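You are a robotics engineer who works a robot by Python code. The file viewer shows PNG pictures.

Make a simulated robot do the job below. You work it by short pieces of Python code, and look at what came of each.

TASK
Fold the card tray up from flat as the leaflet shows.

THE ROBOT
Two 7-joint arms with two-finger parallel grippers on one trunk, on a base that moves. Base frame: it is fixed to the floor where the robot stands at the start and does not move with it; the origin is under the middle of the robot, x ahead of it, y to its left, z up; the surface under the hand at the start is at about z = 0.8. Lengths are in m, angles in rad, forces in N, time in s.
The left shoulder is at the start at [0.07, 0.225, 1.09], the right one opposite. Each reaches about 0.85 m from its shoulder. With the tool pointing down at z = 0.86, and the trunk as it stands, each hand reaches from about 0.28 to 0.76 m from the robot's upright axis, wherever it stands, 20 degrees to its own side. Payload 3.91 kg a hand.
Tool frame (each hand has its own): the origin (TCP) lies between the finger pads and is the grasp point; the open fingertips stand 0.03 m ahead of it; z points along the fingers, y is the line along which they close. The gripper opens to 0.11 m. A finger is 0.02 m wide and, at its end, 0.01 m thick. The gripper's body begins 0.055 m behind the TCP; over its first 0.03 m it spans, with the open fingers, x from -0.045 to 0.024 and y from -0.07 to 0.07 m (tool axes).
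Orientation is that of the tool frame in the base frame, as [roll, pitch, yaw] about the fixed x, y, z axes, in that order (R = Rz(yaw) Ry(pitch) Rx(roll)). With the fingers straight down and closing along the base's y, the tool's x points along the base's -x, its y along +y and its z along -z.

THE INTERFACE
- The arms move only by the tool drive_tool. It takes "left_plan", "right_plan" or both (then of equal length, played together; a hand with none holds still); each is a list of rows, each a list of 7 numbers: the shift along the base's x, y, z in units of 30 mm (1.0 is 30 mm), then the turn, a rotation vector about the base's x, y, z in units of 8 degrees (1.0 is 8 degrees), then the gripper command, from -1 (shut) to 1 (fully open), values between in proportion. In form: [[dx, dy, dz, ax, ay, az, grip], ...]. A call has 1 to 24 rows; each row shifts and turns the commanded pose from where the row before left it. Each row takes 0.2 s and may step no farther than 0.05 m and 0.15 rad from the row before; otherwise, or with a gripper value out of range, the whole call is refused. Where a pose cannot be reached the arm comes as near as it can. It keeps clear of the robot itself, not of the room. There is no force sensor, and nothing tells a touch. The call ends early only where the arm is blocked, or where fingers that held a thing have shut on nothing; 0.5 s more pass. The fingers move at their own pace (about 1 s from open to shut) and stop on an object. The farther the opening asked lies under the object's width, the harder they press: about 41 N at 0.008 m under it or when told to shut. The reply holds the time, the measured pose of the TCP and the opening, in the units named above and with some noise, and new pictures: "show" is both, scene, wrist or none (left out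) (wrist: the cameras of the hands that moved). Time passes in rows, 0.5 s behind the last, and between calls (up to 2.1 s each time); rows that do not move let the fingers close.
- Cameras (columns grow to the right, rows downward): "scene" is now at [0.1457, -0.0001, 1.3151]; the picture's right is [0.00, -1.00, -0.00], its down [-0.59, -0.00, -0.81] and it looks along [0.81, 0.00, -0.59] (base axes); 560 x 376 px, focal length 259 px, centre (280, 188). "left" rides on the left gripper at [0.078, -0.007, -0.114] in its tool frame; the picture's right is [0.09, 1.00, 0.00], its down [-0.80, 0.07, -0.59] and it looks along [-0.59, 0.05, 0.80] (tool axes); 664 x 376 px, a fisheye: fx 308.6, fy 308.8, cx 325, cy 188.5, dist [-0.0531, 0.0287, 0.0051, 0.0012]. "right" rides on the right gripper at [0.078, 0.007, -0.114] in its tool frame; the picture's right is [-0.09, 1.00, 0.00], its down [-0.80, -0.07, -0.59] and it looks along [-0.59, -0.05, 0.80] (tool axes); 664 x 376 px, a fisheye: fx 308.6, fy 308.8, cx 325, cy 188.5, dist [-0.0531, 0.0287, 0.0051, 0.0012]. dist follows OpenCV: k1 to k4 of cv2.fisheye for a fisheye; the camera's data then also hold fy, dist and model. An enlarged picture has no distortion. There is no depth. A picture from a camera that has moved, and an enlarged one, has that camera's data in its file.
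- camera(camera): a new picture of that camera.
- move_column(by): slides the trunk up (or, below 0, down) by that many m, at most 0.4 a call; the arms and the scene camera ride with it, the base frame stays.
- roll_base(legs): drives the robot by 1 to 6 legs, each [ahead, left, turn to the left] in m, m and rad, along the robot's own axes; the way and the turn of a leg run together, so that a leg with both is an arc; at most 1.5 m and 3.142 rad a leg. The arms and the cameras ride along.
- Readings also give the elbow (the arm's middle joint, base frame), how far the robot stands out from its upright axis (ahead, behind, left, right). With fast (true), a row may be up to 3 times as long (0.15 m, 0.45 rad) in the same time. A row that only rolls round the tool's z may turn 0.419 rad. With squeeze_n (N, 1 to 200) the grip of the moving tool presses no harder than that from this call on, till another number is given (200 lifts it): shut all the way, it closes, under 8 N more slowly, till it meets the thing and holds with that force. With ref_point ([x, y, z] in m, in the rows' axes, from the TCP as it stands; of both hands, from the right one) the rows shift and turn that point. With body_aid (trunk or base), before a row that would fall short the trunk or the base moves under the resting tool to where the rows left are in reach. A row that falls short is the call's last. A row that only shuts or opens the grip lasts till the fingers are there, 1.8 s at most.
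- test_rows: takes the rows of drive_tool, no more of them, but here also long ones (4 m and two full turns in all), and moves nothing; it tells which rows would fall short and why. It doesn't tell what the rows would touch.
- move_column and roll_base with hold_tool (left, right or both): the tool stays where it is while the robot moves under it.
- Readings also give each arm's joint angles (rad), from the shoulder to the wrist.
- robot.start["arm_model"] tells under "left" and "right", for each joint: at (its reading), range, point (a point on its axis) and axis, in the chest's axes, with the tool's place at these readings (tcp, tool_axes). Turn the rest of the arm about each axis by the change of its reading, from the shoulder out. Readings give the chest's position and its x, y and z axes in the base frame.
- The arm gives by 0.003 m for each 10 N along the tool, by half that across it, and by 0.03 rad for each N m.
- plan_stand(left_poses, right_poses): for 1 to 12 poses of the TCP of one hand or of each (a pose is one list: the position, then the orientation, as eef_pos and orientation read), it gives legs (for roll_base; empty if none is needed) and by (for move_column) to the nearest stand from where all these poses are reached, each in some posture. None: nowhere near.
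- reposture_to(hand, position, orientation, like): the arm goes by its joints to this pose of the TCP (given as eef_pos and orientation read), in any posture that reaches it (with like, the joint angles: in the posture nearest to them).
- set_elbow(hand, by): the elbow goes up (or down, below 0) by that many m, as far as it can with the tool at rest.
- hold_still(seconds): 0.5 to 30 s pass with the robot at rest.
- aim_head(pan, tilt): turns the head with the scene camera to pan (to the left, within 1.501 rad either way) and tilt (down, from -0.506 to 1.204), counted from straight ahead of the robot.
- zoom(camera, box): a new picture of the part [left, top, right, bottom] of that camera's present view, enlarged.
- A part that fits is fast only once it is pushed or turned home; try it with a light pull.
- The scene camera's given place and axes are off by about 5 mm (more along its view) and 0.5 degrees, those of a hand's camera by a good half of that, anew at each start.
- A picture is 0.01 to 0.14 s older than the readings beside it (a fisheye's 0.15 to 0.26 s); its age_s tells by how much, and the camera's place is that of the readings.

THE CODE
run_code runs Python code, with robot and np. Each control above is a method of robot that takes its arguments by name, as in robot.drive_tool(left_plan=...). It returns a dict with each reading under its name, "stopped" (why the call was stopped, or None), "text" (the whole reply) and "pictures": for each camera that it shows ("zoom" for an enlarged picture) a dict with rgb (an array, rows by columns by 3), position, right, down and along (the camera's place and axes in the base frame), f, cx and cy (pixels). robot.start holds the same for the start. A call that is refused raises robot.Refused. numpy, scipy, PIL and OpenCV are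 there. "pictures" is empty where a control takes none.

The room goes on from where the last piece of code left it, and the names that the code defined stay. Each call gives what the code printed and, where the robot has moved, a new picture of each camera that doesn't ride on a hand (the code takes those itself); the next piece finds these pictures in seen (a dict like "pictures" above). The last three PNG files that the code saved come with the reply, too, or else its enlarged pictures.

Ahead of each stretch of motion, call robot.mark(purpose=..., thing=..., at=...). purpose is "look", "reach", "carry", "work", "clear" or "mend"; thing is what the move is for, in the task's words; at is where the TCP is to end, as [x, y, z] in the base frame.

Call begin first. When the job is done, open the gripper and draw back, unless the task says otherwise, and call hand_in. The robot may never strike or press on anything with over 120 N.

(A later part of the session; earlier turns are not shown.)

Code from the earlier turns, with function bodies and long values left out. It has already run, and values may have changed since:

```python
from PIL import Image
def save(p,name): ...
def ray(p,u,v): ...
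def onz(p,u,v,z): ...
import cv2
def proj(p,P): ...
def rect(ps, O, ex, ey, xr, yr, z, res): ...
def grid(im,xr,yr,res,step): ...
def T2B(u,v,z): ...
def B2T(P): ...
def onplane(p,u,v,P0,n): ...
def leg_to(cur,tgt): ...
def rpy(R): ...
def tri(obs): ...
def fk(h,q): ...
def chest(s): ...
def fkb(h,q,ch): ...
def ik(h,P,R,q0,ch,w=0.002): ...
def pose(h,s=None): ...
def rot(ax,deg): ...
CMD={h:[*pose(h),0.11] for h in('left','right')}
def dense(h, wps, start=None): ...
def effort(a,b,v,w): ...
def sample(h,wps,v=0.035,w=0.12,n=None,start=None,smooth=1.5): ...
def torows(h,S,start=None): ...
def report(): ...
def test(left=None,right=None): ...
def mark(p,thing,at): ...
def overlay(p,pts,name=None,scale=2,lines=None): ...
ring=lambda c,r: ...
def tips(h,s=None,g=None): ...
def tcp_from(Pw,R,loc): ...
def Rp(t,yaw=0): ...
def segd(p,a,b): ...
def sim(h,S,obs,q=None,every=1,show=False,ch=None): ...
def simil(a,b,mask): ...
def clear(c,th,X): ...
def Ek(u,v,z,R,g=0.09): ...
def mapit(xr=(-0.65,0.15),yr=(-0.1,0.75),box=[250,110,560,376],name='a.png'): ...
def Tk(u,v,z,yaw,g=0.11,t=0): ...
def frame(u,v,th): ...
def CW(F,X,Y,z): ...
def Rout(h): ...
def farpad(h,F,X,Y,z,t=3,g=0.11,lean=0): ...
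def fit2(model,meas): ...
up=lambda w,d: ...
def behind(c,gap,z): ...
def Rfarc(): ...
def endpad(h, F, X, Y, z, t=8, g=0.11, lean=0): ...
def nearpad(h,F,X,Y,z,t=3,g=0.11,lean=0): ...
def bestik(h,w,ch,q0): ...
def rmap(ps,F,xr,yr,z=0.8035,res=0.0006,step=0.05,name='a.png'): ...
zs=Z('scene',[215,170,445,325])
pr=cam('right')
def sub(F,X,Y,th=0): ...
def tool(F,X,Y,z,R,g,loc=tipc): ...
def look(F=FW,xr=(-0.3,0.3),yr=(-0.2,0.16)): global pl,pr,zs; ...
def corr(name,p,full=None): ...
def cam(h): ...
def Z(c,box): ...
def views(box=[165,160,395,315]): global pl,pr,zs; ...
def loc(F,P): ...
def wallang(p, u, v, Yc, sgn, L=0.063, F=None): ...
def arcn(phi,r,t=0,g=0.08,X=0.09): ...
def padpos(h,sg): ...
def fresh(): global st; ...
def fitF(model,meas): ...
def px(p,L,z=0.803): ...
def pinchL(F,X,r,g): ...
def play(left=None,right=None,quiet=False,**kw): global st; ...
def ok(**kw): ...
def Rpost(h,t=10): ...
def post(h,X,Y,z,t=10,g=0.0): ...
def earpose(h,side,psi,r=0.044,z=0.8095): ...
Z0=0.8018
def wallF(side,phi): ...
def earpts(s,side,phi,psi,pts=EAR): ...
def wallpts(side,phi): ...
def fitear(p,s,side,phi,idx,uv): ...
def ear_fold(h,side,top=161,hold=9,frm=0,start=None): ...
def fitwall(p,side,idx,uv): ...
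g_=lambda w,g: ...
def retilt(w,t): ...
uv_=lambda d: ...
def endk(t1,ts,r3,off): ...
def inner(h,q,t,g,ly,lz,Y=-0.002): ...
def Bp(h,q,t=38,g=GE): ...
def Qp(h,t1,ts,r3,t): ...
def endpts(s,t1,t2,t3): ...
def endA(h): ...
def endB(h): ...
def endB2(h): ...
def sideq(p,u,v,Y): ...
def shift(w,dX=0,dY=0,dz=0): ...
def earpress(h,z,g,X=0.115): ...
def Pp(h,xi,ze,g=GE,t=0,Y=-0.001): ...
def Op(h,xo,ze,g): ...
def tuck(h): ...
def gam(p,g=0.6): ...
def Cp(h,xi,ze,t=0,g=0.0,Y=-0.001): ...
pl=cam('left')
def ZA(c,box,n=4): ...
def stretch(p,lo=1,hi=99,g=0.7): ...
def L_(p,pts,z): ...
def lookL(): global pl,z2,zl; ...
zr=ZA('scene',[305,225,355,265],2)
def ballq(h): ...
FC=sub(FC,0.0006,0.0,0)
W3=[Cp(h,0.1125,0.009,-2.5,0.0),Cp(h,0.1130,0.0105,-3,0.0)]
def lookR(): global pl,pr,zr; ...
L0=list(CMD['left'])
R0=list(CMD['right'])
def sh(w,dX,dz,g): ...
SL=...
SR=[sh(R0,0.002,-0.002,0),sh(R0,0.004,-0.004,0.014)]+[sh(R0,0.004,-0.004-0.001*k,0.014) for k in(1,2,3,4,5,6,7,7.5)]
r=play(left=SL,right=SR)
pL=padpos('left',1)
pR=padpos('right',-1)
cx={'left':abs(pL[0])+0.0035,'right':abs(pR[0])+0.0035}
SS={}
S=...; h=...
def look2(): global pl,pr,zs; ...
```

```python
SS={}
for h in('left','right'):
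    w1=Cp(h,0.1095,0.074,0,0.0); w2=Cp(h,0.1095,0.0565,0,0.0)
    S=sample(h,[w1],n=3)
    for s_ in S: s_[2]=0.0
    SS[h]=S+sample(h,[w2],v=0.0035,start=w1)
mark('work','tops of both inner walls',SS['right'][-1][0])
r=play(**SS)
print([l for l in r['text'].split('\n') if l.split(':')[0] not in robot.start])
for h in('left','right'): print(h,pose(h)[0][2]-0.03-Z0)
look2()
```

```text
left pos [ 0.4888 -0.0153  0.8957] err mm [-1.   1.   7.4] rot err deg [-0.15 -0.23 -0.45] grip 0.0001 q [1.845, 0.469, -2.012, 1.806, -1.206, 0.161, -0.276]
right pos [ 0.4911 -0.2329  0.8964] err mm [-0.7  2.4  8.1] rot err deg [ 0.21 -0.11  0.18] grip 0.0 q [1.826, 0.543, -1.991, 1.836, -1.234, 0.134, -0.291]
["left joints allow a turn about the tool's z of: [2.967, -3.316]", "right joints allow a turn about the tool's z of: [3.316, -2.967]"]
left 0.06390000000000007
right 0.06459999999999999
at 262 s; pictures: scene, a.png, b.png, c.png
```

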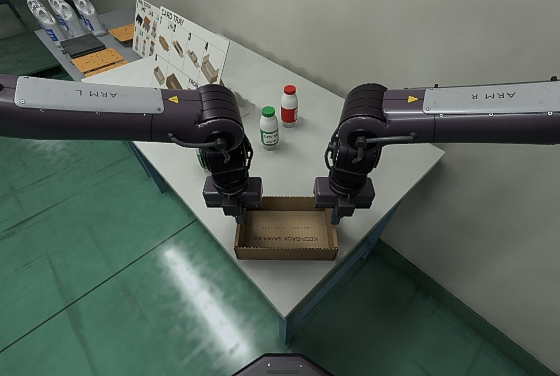

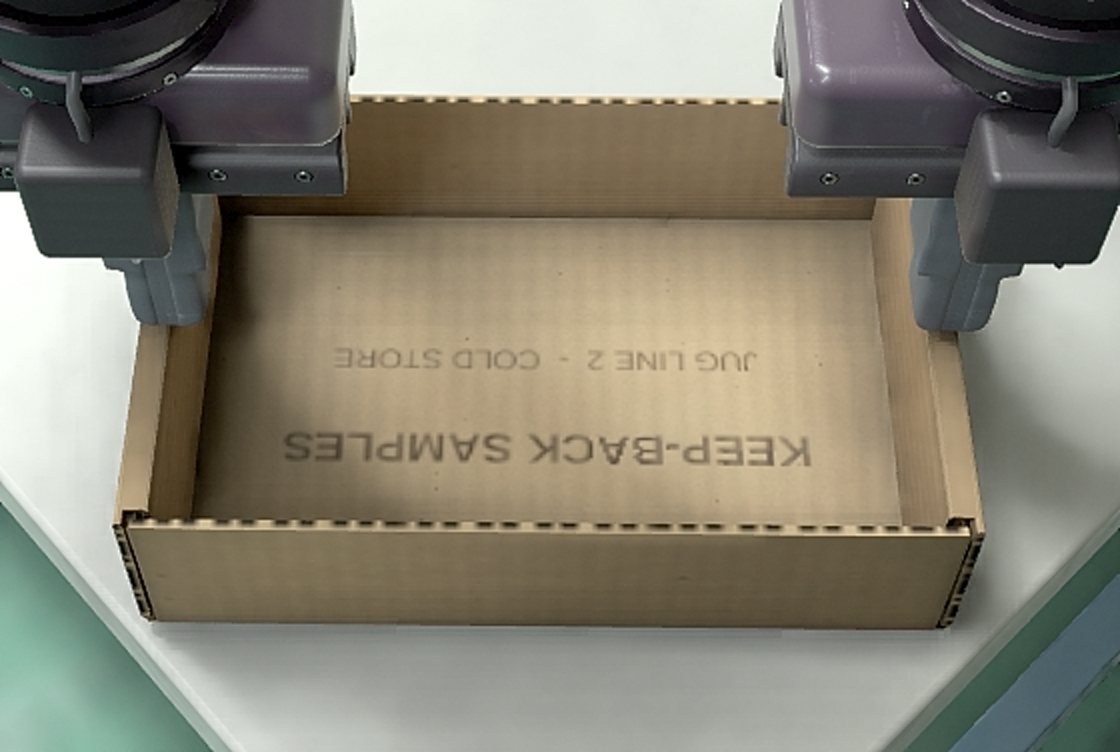

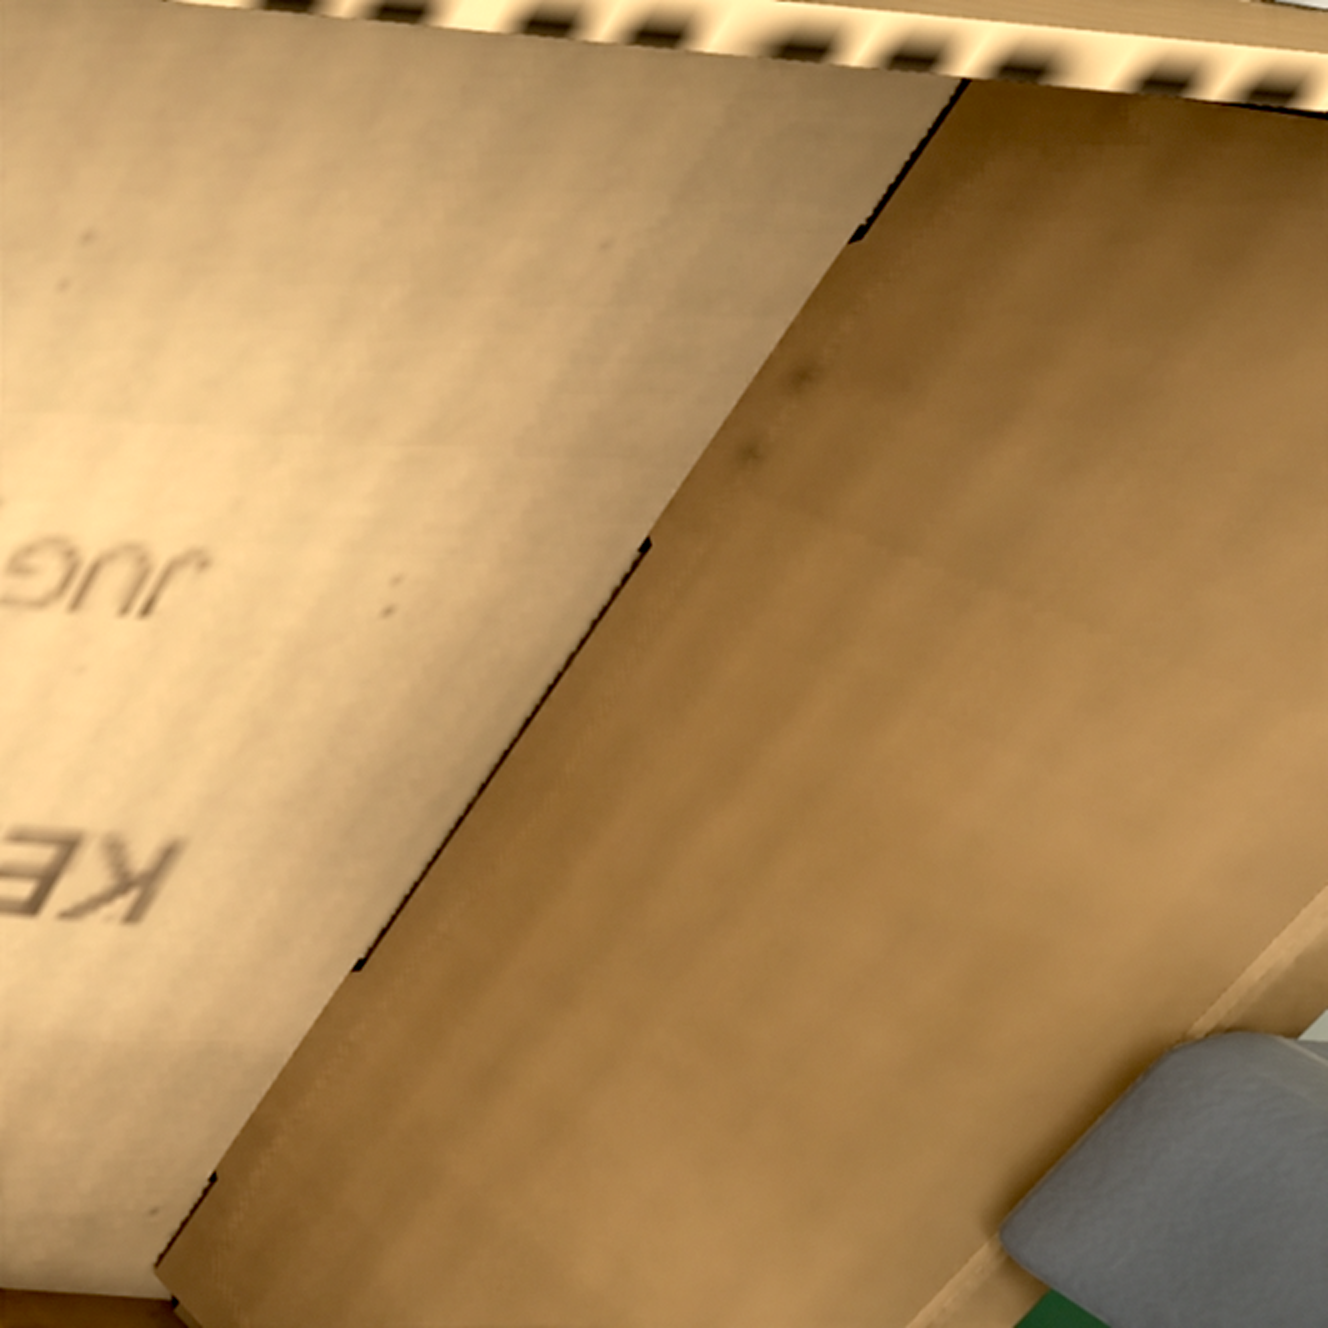

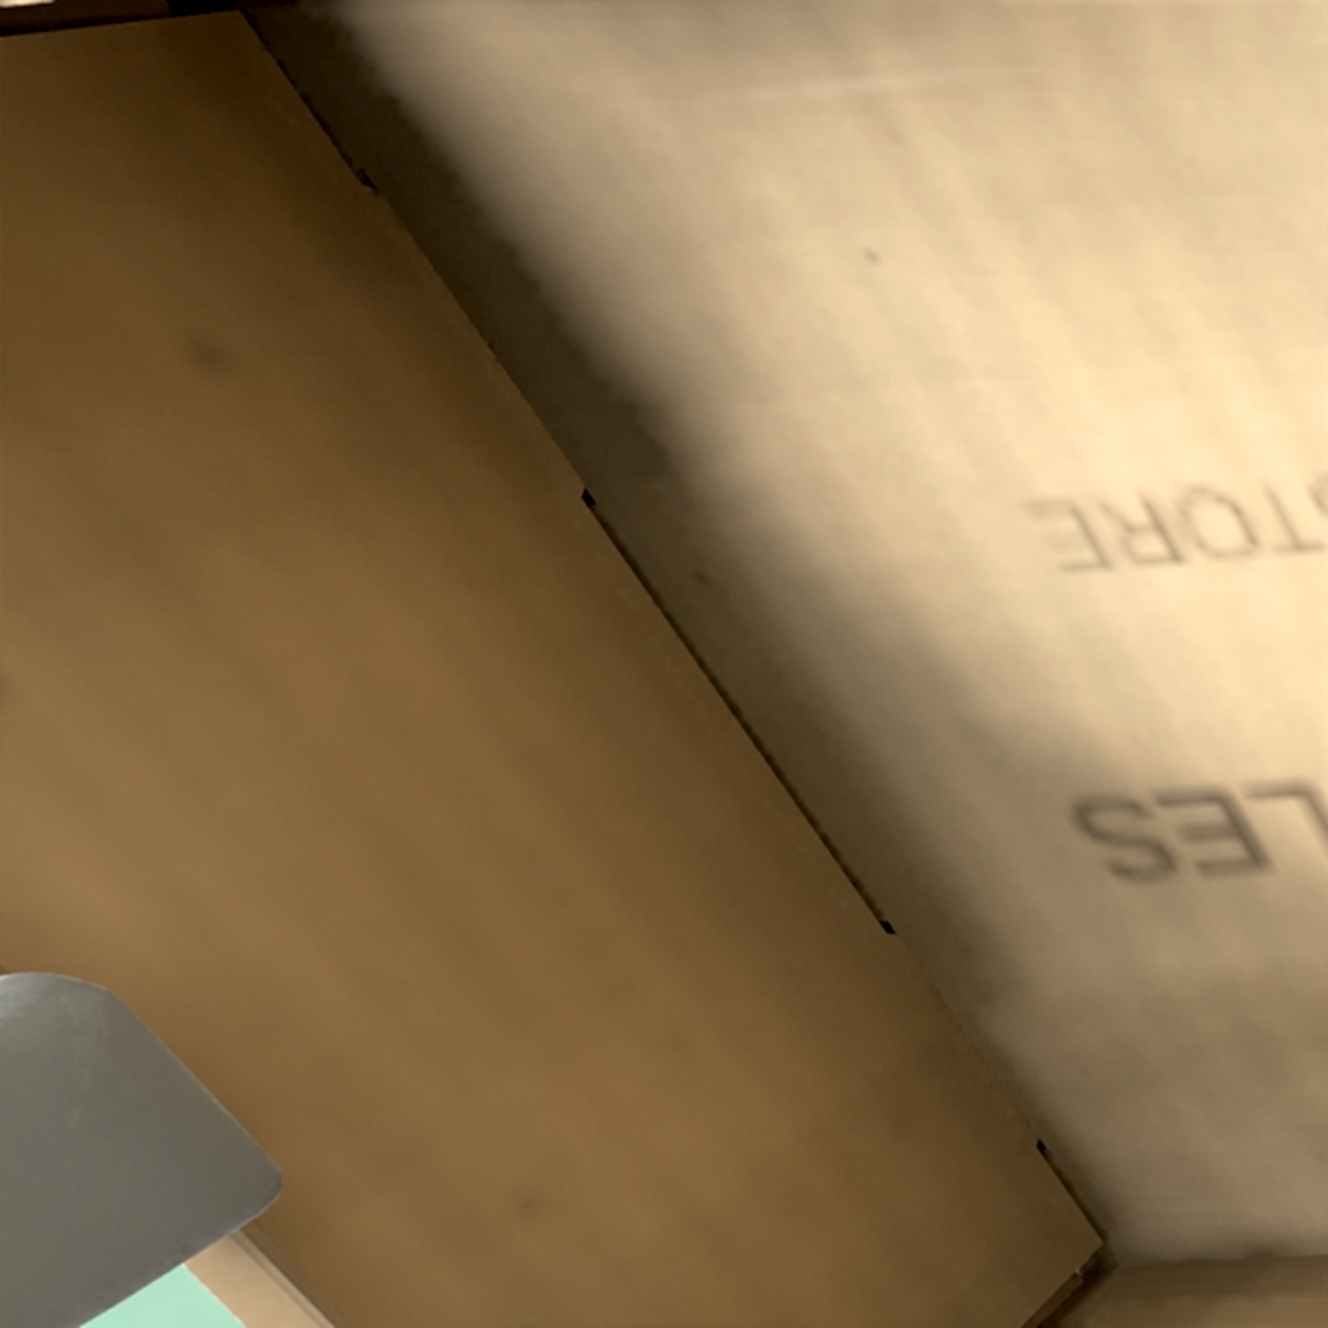

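```python
SS={}
for h in('left','right'):
    w1=Cp(h,0.1095,0.069,0,0.0); w2=Cp(h,0.110,0.080,0,0.024)
    SS[h]=sample(h,[w1,w2],v=0.005)
mark('clear','card tray',SS['right'][-1][0])
r=play(**SS)
look2()
```

```text
left pos [ 0.49   -0.0142  0.9132] err mm [0.2 1.6 1.4] rot err deg [ 0.04 -0.17 -0.16] grip 0.0239 q [1.88, 0.487, -1.988, 1.838, -1.239, 0.185, -0.262]
right pos [ 0.4915 -0.2351  0.9099] err mm [-0.3  0.7 -1.9] rot err deg [ 0.21 -0.11  0.18] grip 0.0239 q [1.874, 0.555, -1.991, 1.871, -1.246, 0.164, -0.274]
at 264 s; pictures: scene, a.png, b.png, c.png
```

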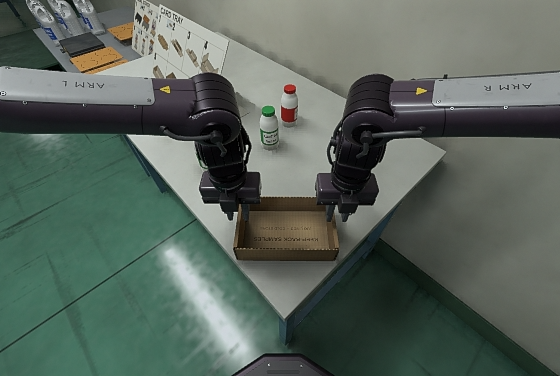

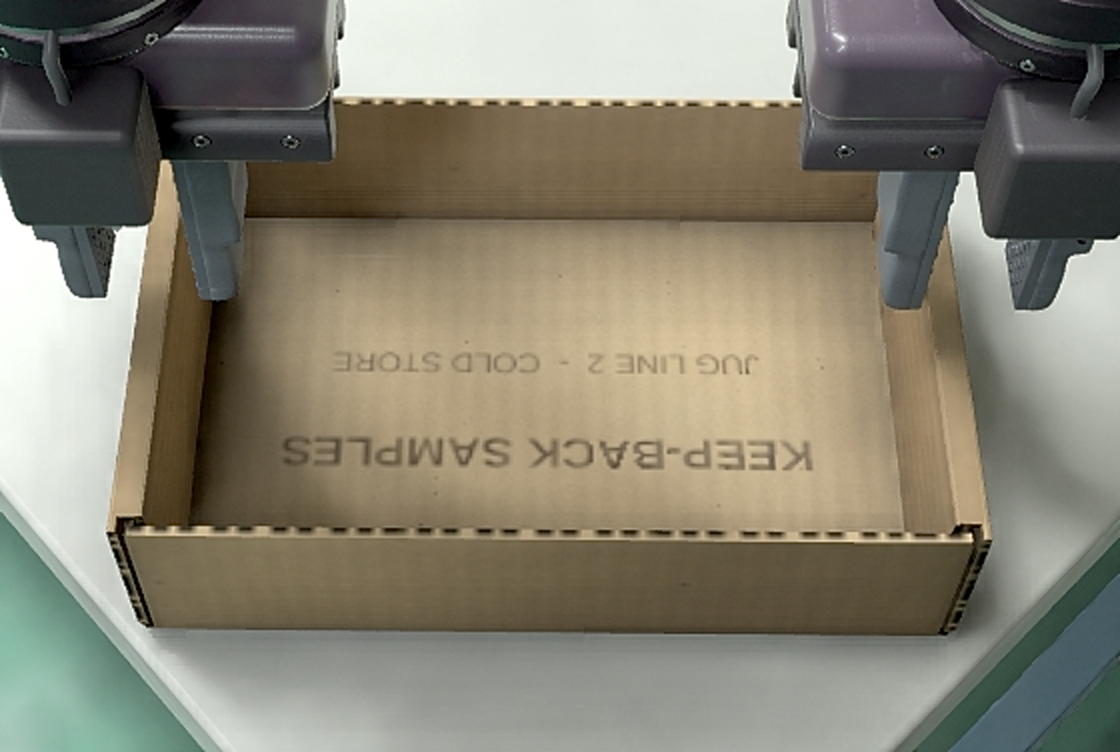

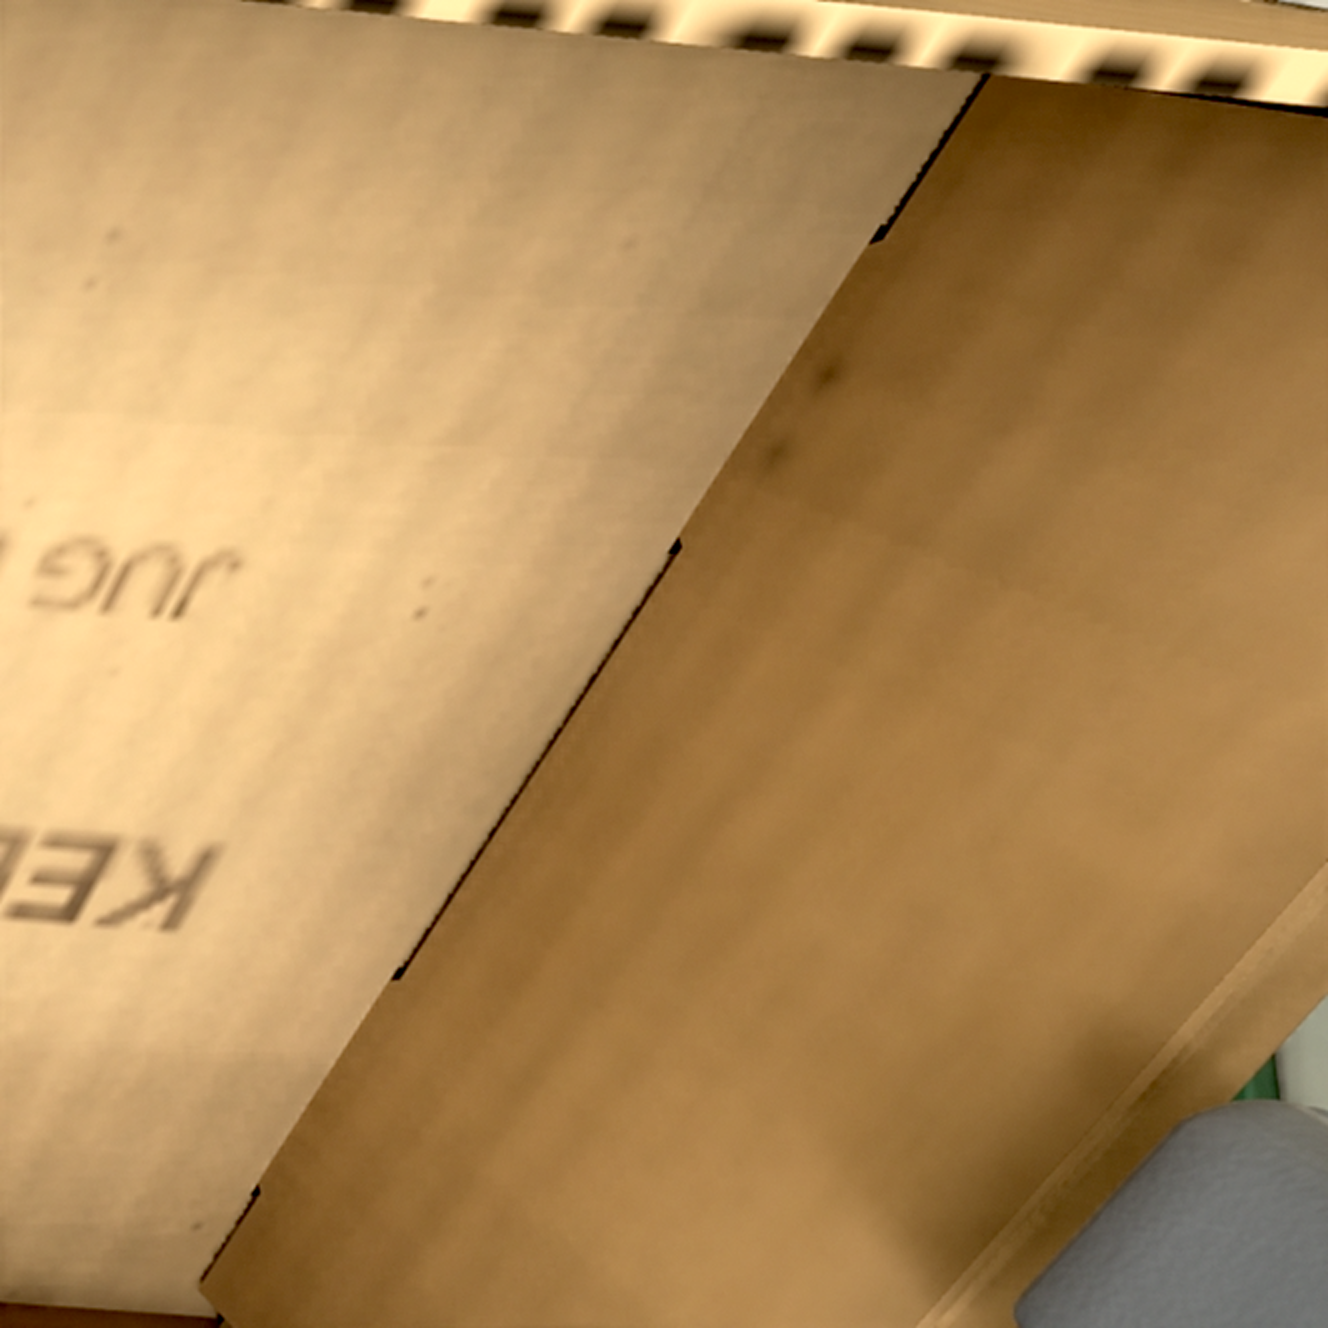

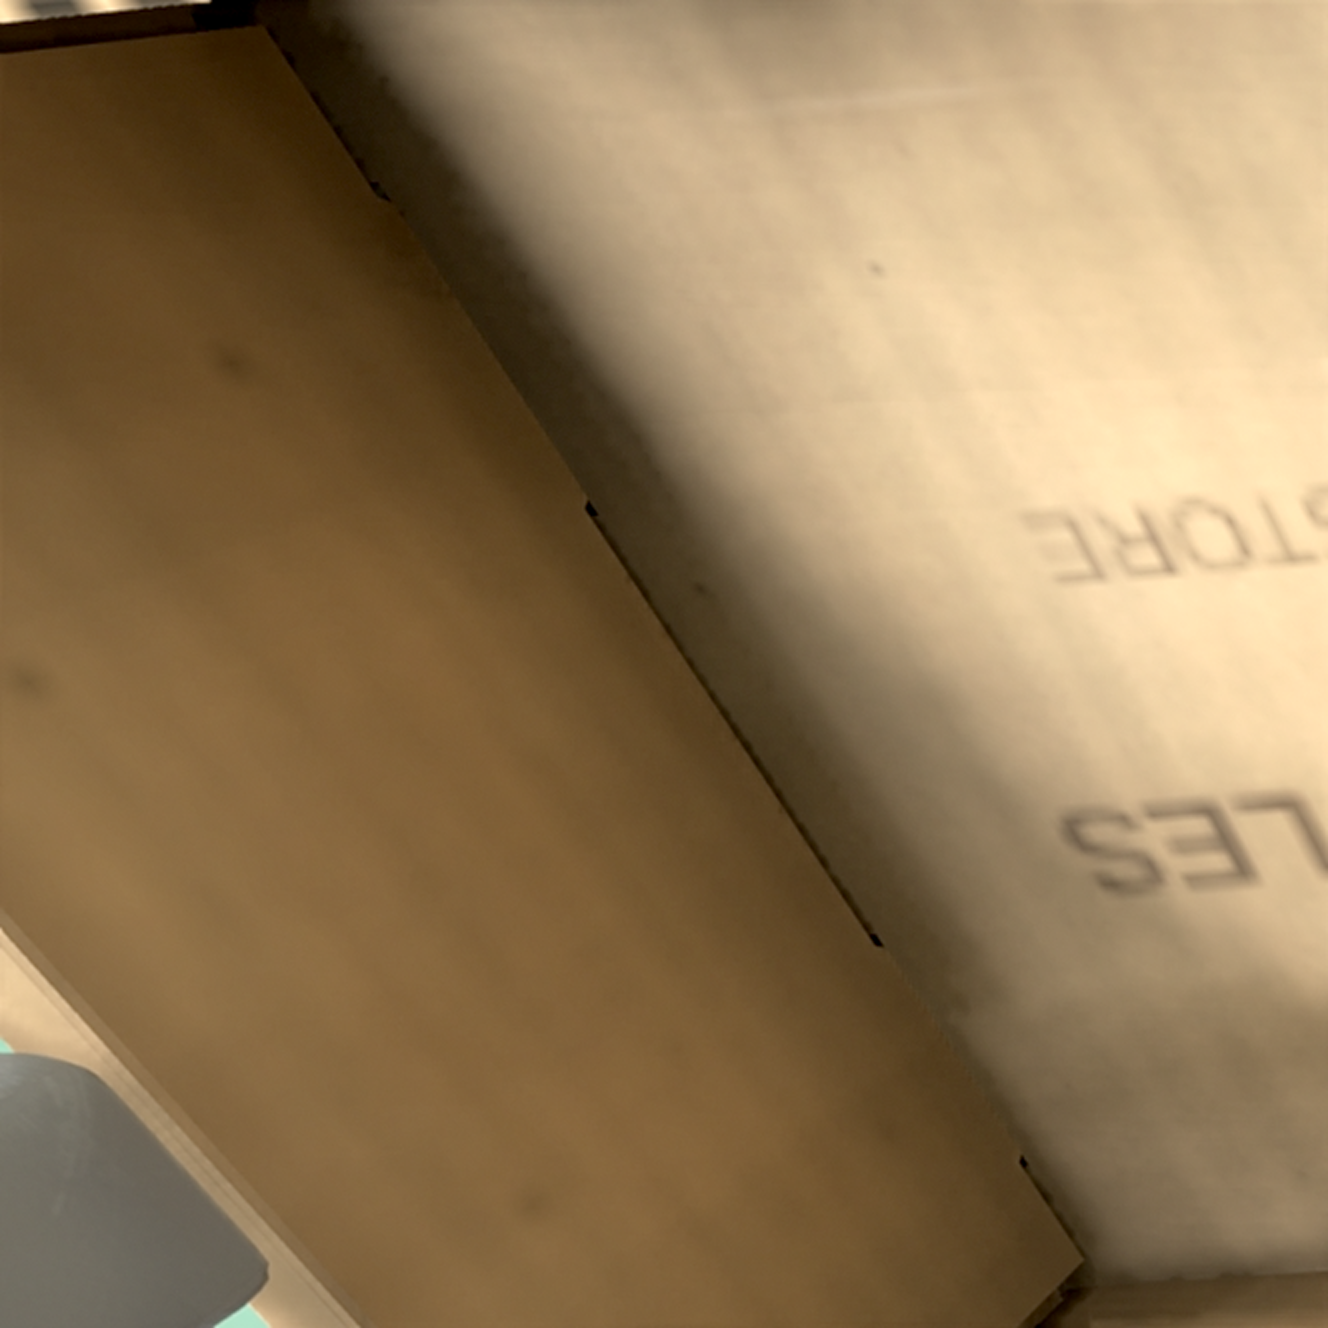

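```python
zf=ZA('scene',[120,0,250,87],2); overlay(stretch(zf,0.5,99.5,1.0),[],'a.png')
zl=ZA('scene',[228,235,273,265],3); overlay(stretch(zl,0.5,90),[],'b.png')
zr=ZA('scene',[305,235,350,265],3); overlay(stretch(zr,0.5,99),[],'c.png')
import os; print(os.listdir('.'))
```

```text
['now.json', '.link', '.new', 'a.png', '.mark', 'c.png', '.shown', 'd.png', 'printed.txt', 'pics', 'b.png']
at 264 s; pictures: a.png, b.png, c.png
```

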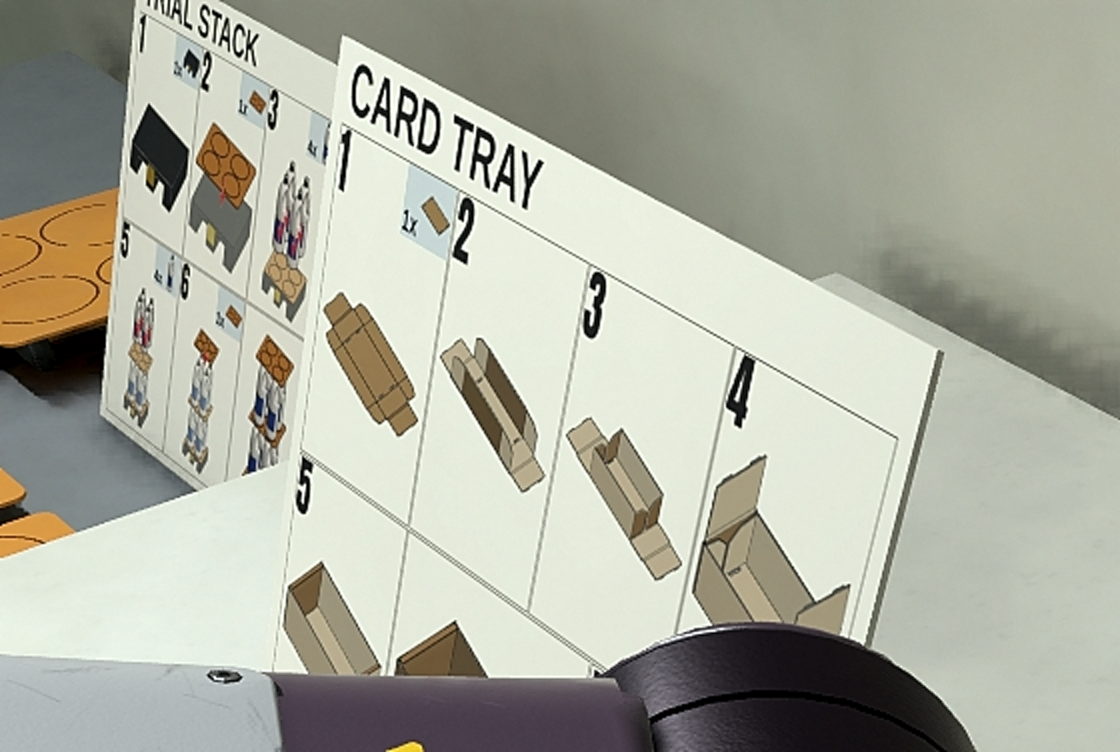

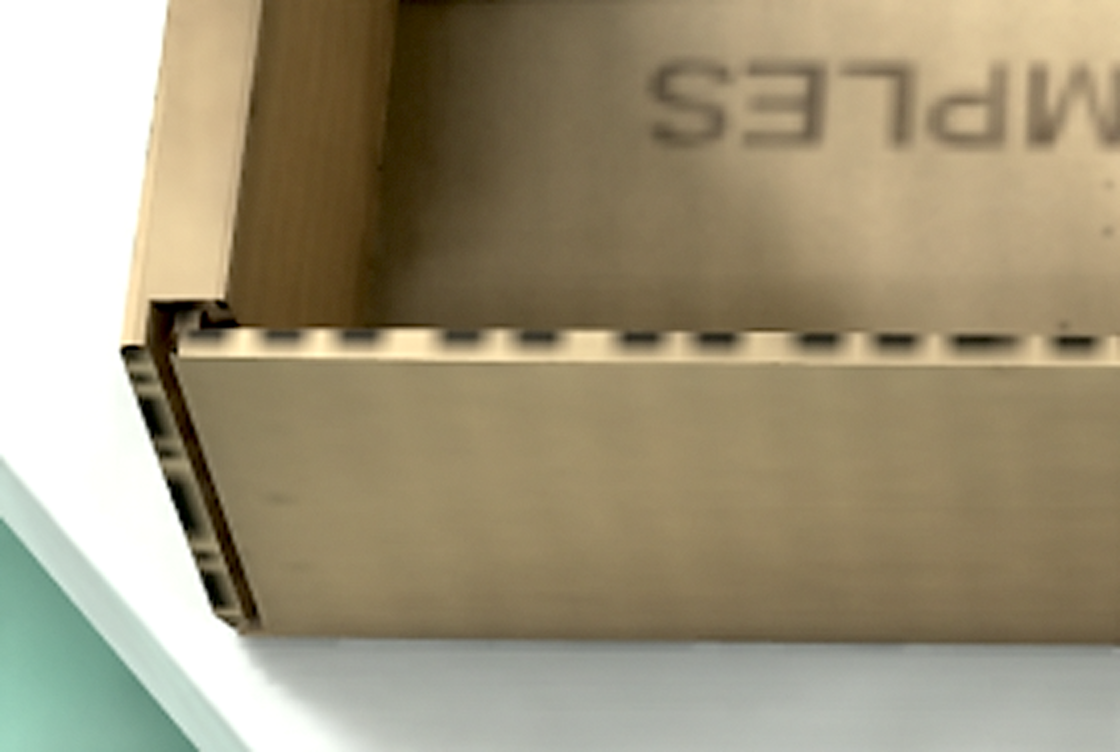

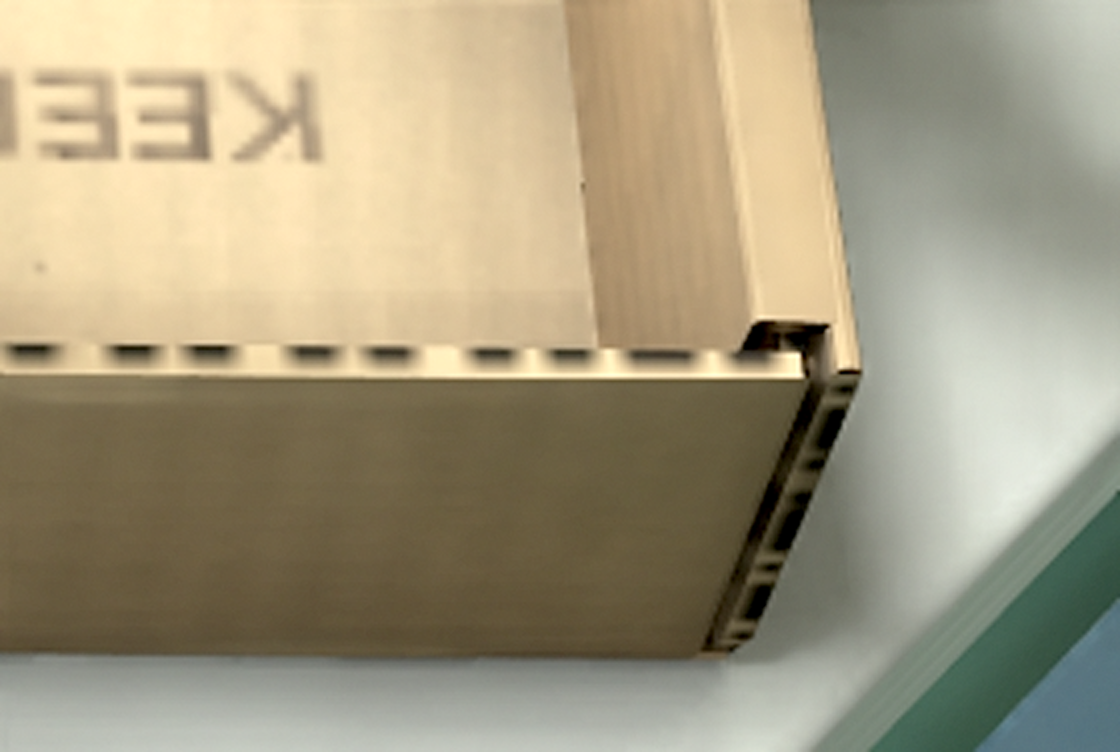

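```python
rows=[]
for h,s in(('left',1),('right',-1)):
    p=cam(h)
    for yc in(0.036,-0.036):
        uv=proj(p,[CW(FC,s*0.1056,yc,0.804)])[0]
        q=ZA(h,[uv[0]-26,uv[1]-26,uv[0]+26,uv[1]+26],4)
        Ys=np.linspace(yc-0.025,yc+0.025,1250); Zs=np.linspace(0.8085,0.7985,250)
        G=np.array([[CW(FC,s*0.1056,y,z) for y in Ys[[0,-1]]] for z in Zs[[0,-1]]]).reshape(-1,3)
        H=cv2.getPerspectiveTransform(np.float32([[0,0],[1249,0],[0,249],[1249,249]]),np.float32(proj(q,G)))
        im=cv2.warpPerspective(q['rgb'].astype(np.float32),H,(1250,250),flags=cv2.INTER_CUBIC|cv2.WARP_INVERSE_MAP)
        im=(np.clip(im/np.percentile(im,99.5),0,1)**0.8*255).astype(np.uint8).copy()
        for k in range(0,250,25): cv2.line(im,(0,k),(15,k),(0,255,255),1)
        rows.append(im)
Image.fromarray(np.vstack(rows)).save('a.png')
```

```text
at 264 s; pictures: a.png
```

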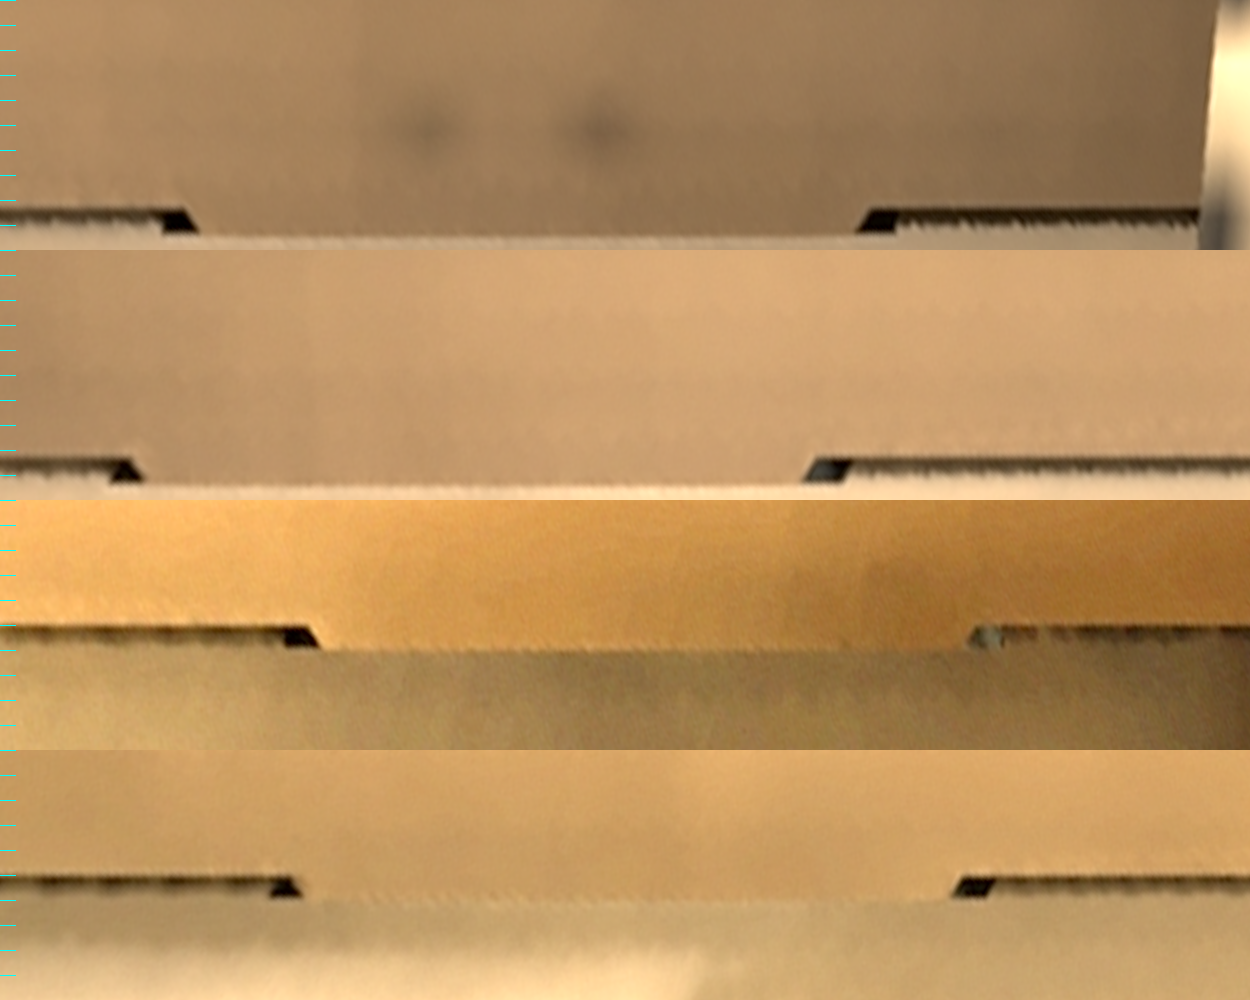

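```python
def tabs(name='b.png'):
    rows=[]
    for h,s in(('left',1),('right',-1)):
        p=cam(h)
        for yc in(0.036,-0.036):
            uv=proj(p,[CW(FC,s*0.1056,yc,0.804)])[0]
            q=ZA(h,[uv[0]-26,uv[1]-26,uv[0]+26,uv[1]+26],3)
            z0=0.8055 if s>0 else 0.8085
            G=np.array([[CW(FC,s*0.1056,y,z) for y in(yc-0.025,yc+0.025)] for z in(z0,z0-0.01)]).reshape(-1,3)
            H=cv2.getPerspectiveTransform(np.float32([[0,0],[1249,0],[0,249],[1249,249]]),np.float32(proj(q,G)))
            im=cv2.warpPerspective(q['rgb'].astype(np.float32),H,(1250,250),flags=cv2.INTER_CUBIC|cv2.WARP_INVERSE_MAP)
            im=(np.clip(im/np.percentile(im,99.5),0,1)**0.8*255).astype(np.uint8).copy()
            for k in range(0,250,25): cv2.line(im,(0,k),(15,k),(0,255,255),1)
            rows.append(im)
    Image.fromarray(np.vstack(rows)).save(name)
SS={}
for h,xi in(('left',0.1085),('right',0.1085)):
    w1=Cp(h,xi,0.075,-6,0.0); w2=Cp(h,xi+0.0008,0.056,-6,0.0)
    S=sample(h,[w1],n=4)
    for s_ in S: s_[2]=0.0
    SS[h]=S+sample(h,[w2],v=0.0035,start=w1)
assert ok(**SS)
mark('work','tops of both inner walls',SS['right'][-1][0])
r=play(**SS)
for h in('left','right'): print(h,padpos(h,1)-[0,0,Z0])
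zs=ZA('scene',[220,185,355,275],2); overlay(stretch(zs,0.5,99.5),[],'a.png'); tabs()
```

```text
every row is in reach
left pos [ 0.489  -0.0208  0.8955] err mm [-0.9 -1.2  7.9] rot err deg [-0.18 -0.12 -0.22] grip 0.0002 q [1.894, 0.346, -2.084, 1.763, -1.223, 0.202, -0.216]
right pos [ 0.4922 -0.2301  0.896 ] err mm [0.5 1.8 8.4] rot err deg [ 0.24 -0.34  0.18] grip 0.0 q [1.887, 0.414, -2.075, 1.799, -1.244, 0.173, -0.225]
left [-0.1079 -0.0018  0.0638]
right [ 0.1073 -0.0003  0.0644]
at 267 s; pictures: scene, a.png, b.png
```

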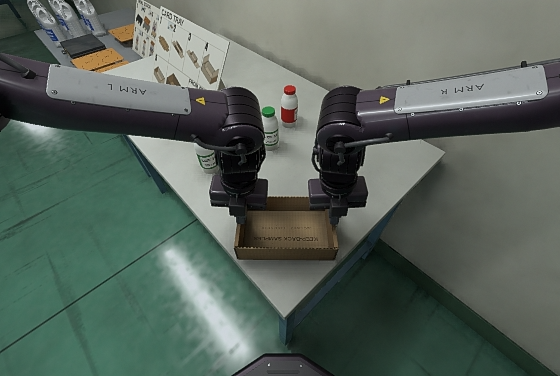

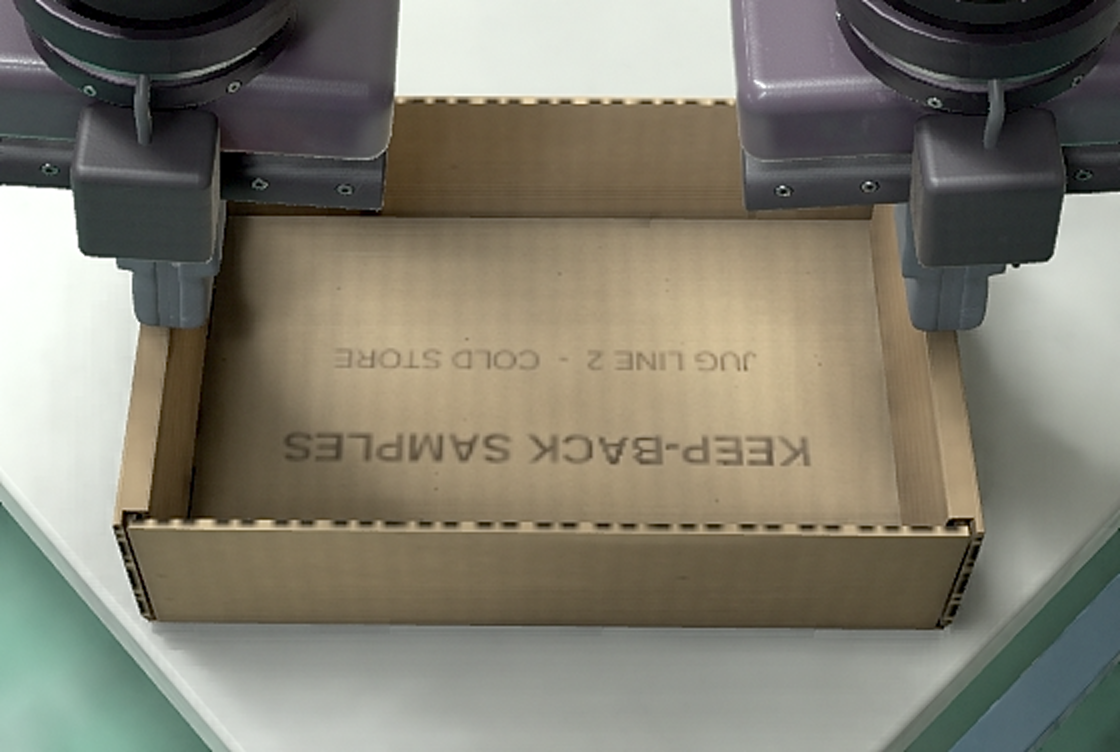

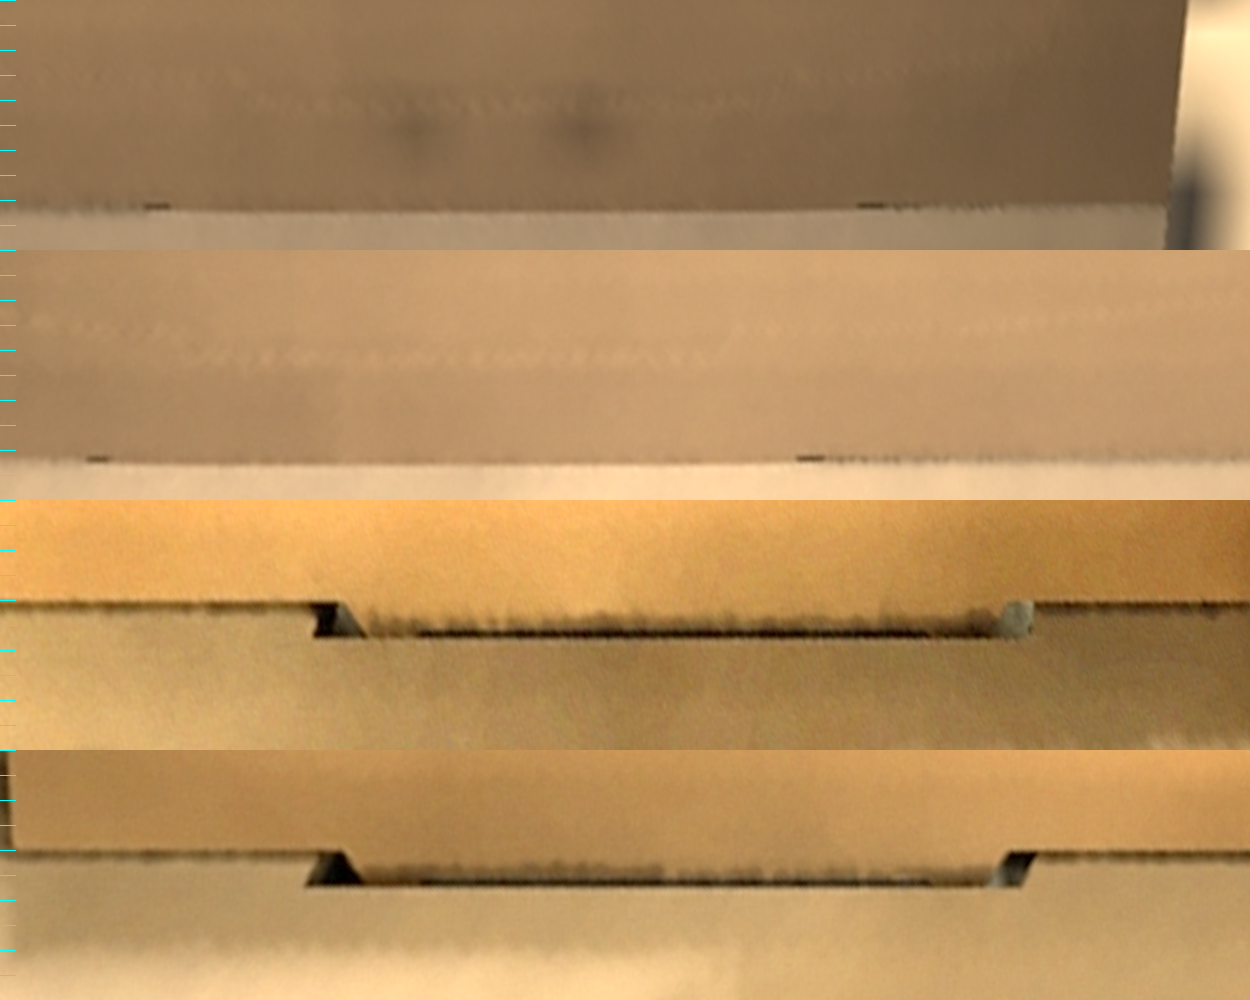

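```python
SS={}
for h in('left','right'):
    w1=Cp(h,0.109,0.069,-6,0.0); w2=Cp(h,0.110,0.085,-2,0.03)
    SS[h]=sample(h,[w1,w2],v=0.006)
mark('clear','card tray',SS['right'][-1][0])
r=play(**SS)
zs=ZA('scene',[220,185,355,275],2); overlay(stretch(zs,0.5,99.5),[],'a.png'); tabs()
```

```text
left pos [ 0.4903 -0.015   0.9167] err mm [ 0.4  1.8 -0.1] rot err deg [-0.13  0.06 -0.22] grip 0.0303 q [1.934, 0.438, -2.046, 1.833, -1.216, 0.225, -0.232]
right pos [ 0.4914 -0.2337  0.9159] err mm [-0.4  1.  -0.9] rot err deg [ 0.08 -0.23  0.18] grip 0.0299 q [1.925, 0.508, -2.04, 1.866, -1.236, 0.197, -0.244]
at 269 s; pictures: scene, a.png, b.png
```

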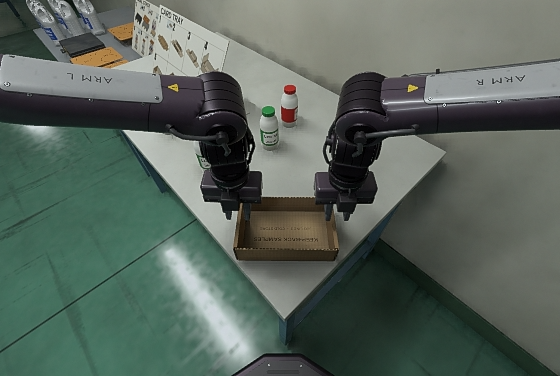

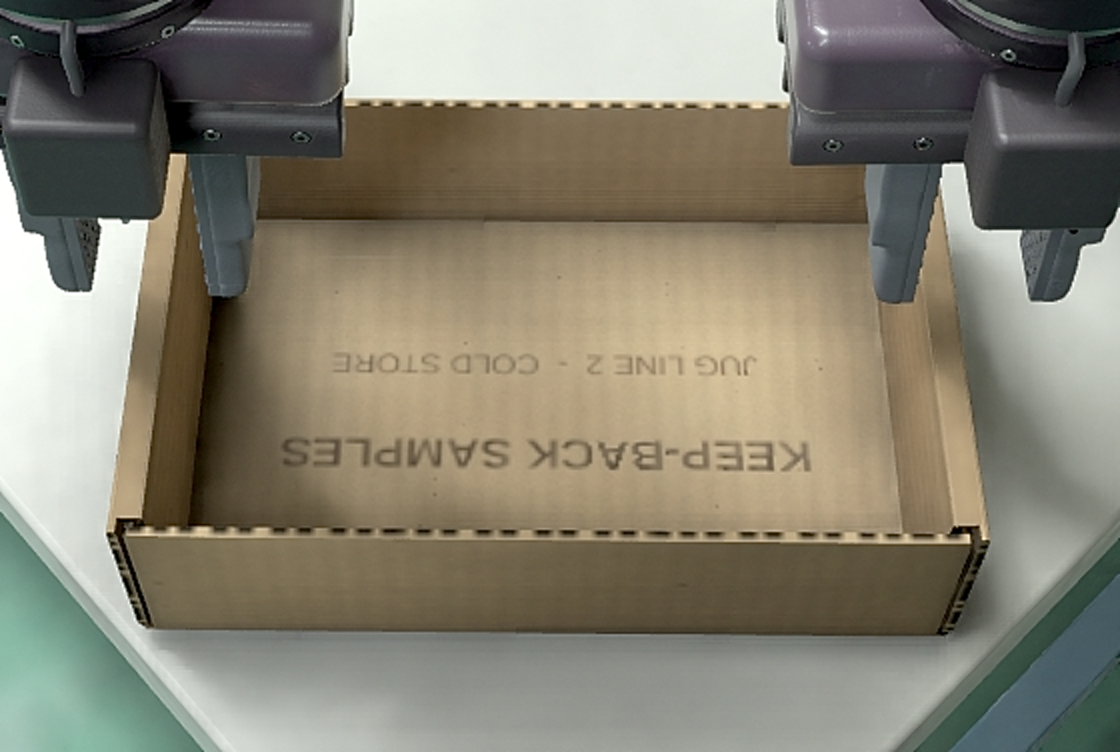

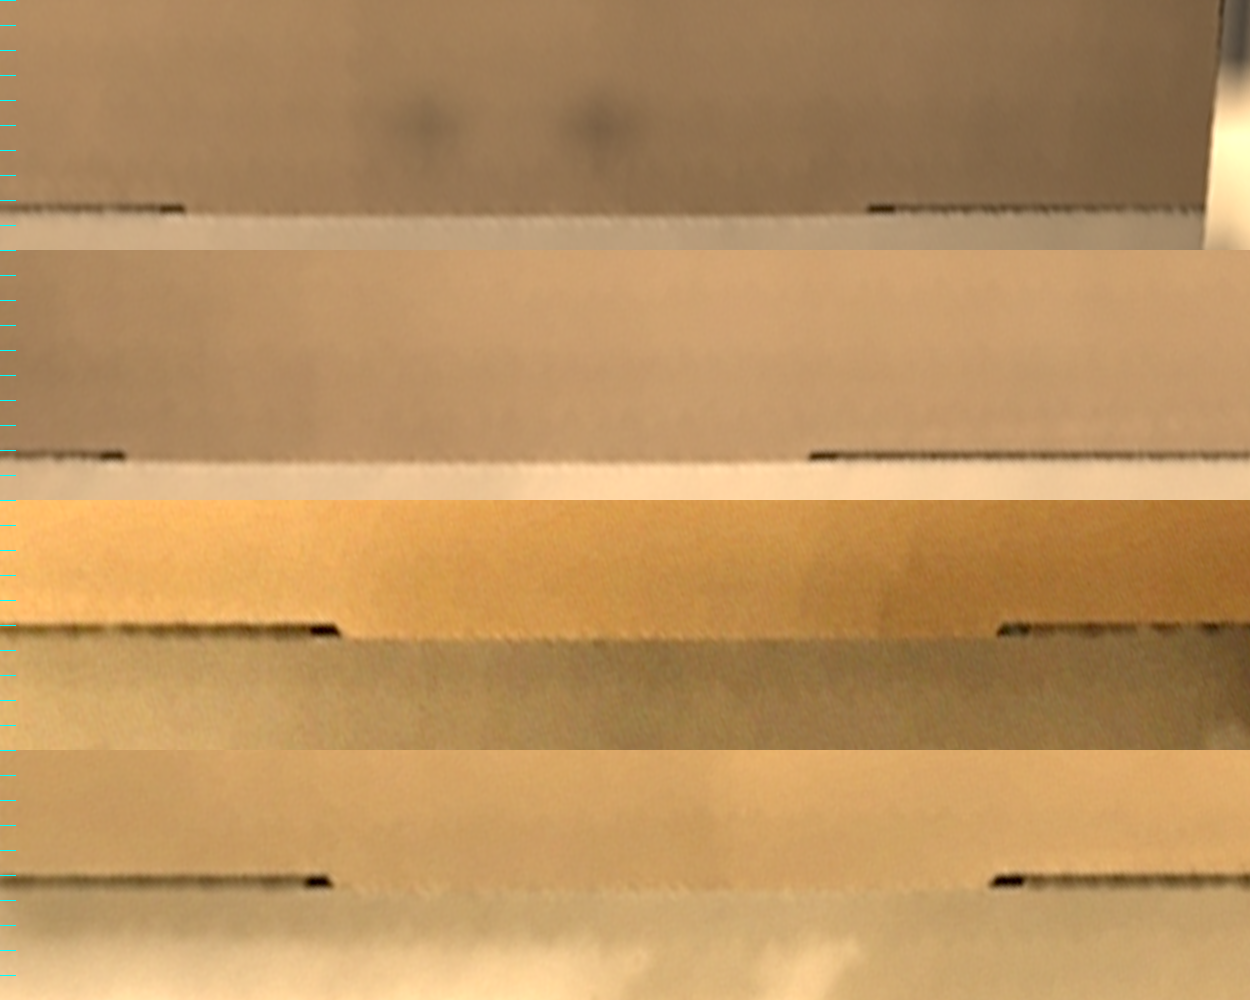

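```python
SS={}
for h in('left','right'):
    w1=Cp(h,0.12,0.12,0,0.06,Y=-0.01); w2=Cp(h,0.19,0.19,0,0.11,Y=-0.06)
    SS[h]=sample(h,[w1,w2],v=0.025)
assert ok(**SS)
mark('clear','card tray',SS['right'][-1][0])
r=play(**SS)
zs=ZA('scene',[205,175,370,286],2); overlay(stretch(zs,0.5,99.5),[],'a.png')
zb=ZA('scene',[90,0,390,201],1); overlay(stretch(zb,0.5,99.5,1.0),[],'b.png')
```

```text
every row is in reach
left pos [0.43   0.0651 1.0213] err mm [-0.1  1.4 -0.5] rot err deg [-0.26 -0.17 -0.33] grip 0.1095 q [2.349, 0.785, -2.121, 2.173, -1.295, 0.449, -0.284]
right pos [ 0.4342 -0.3153  1.0198] err mm [ 0.7  1.  -2. ] rot err deg [ 0.38  0.17 -0.16] grip 0.1099 q [2.372, 0.84, -2.155, 2.192, -1.311, 0.442, -0.3]
at 271 s; pictures: scene, a.png, b.png
```

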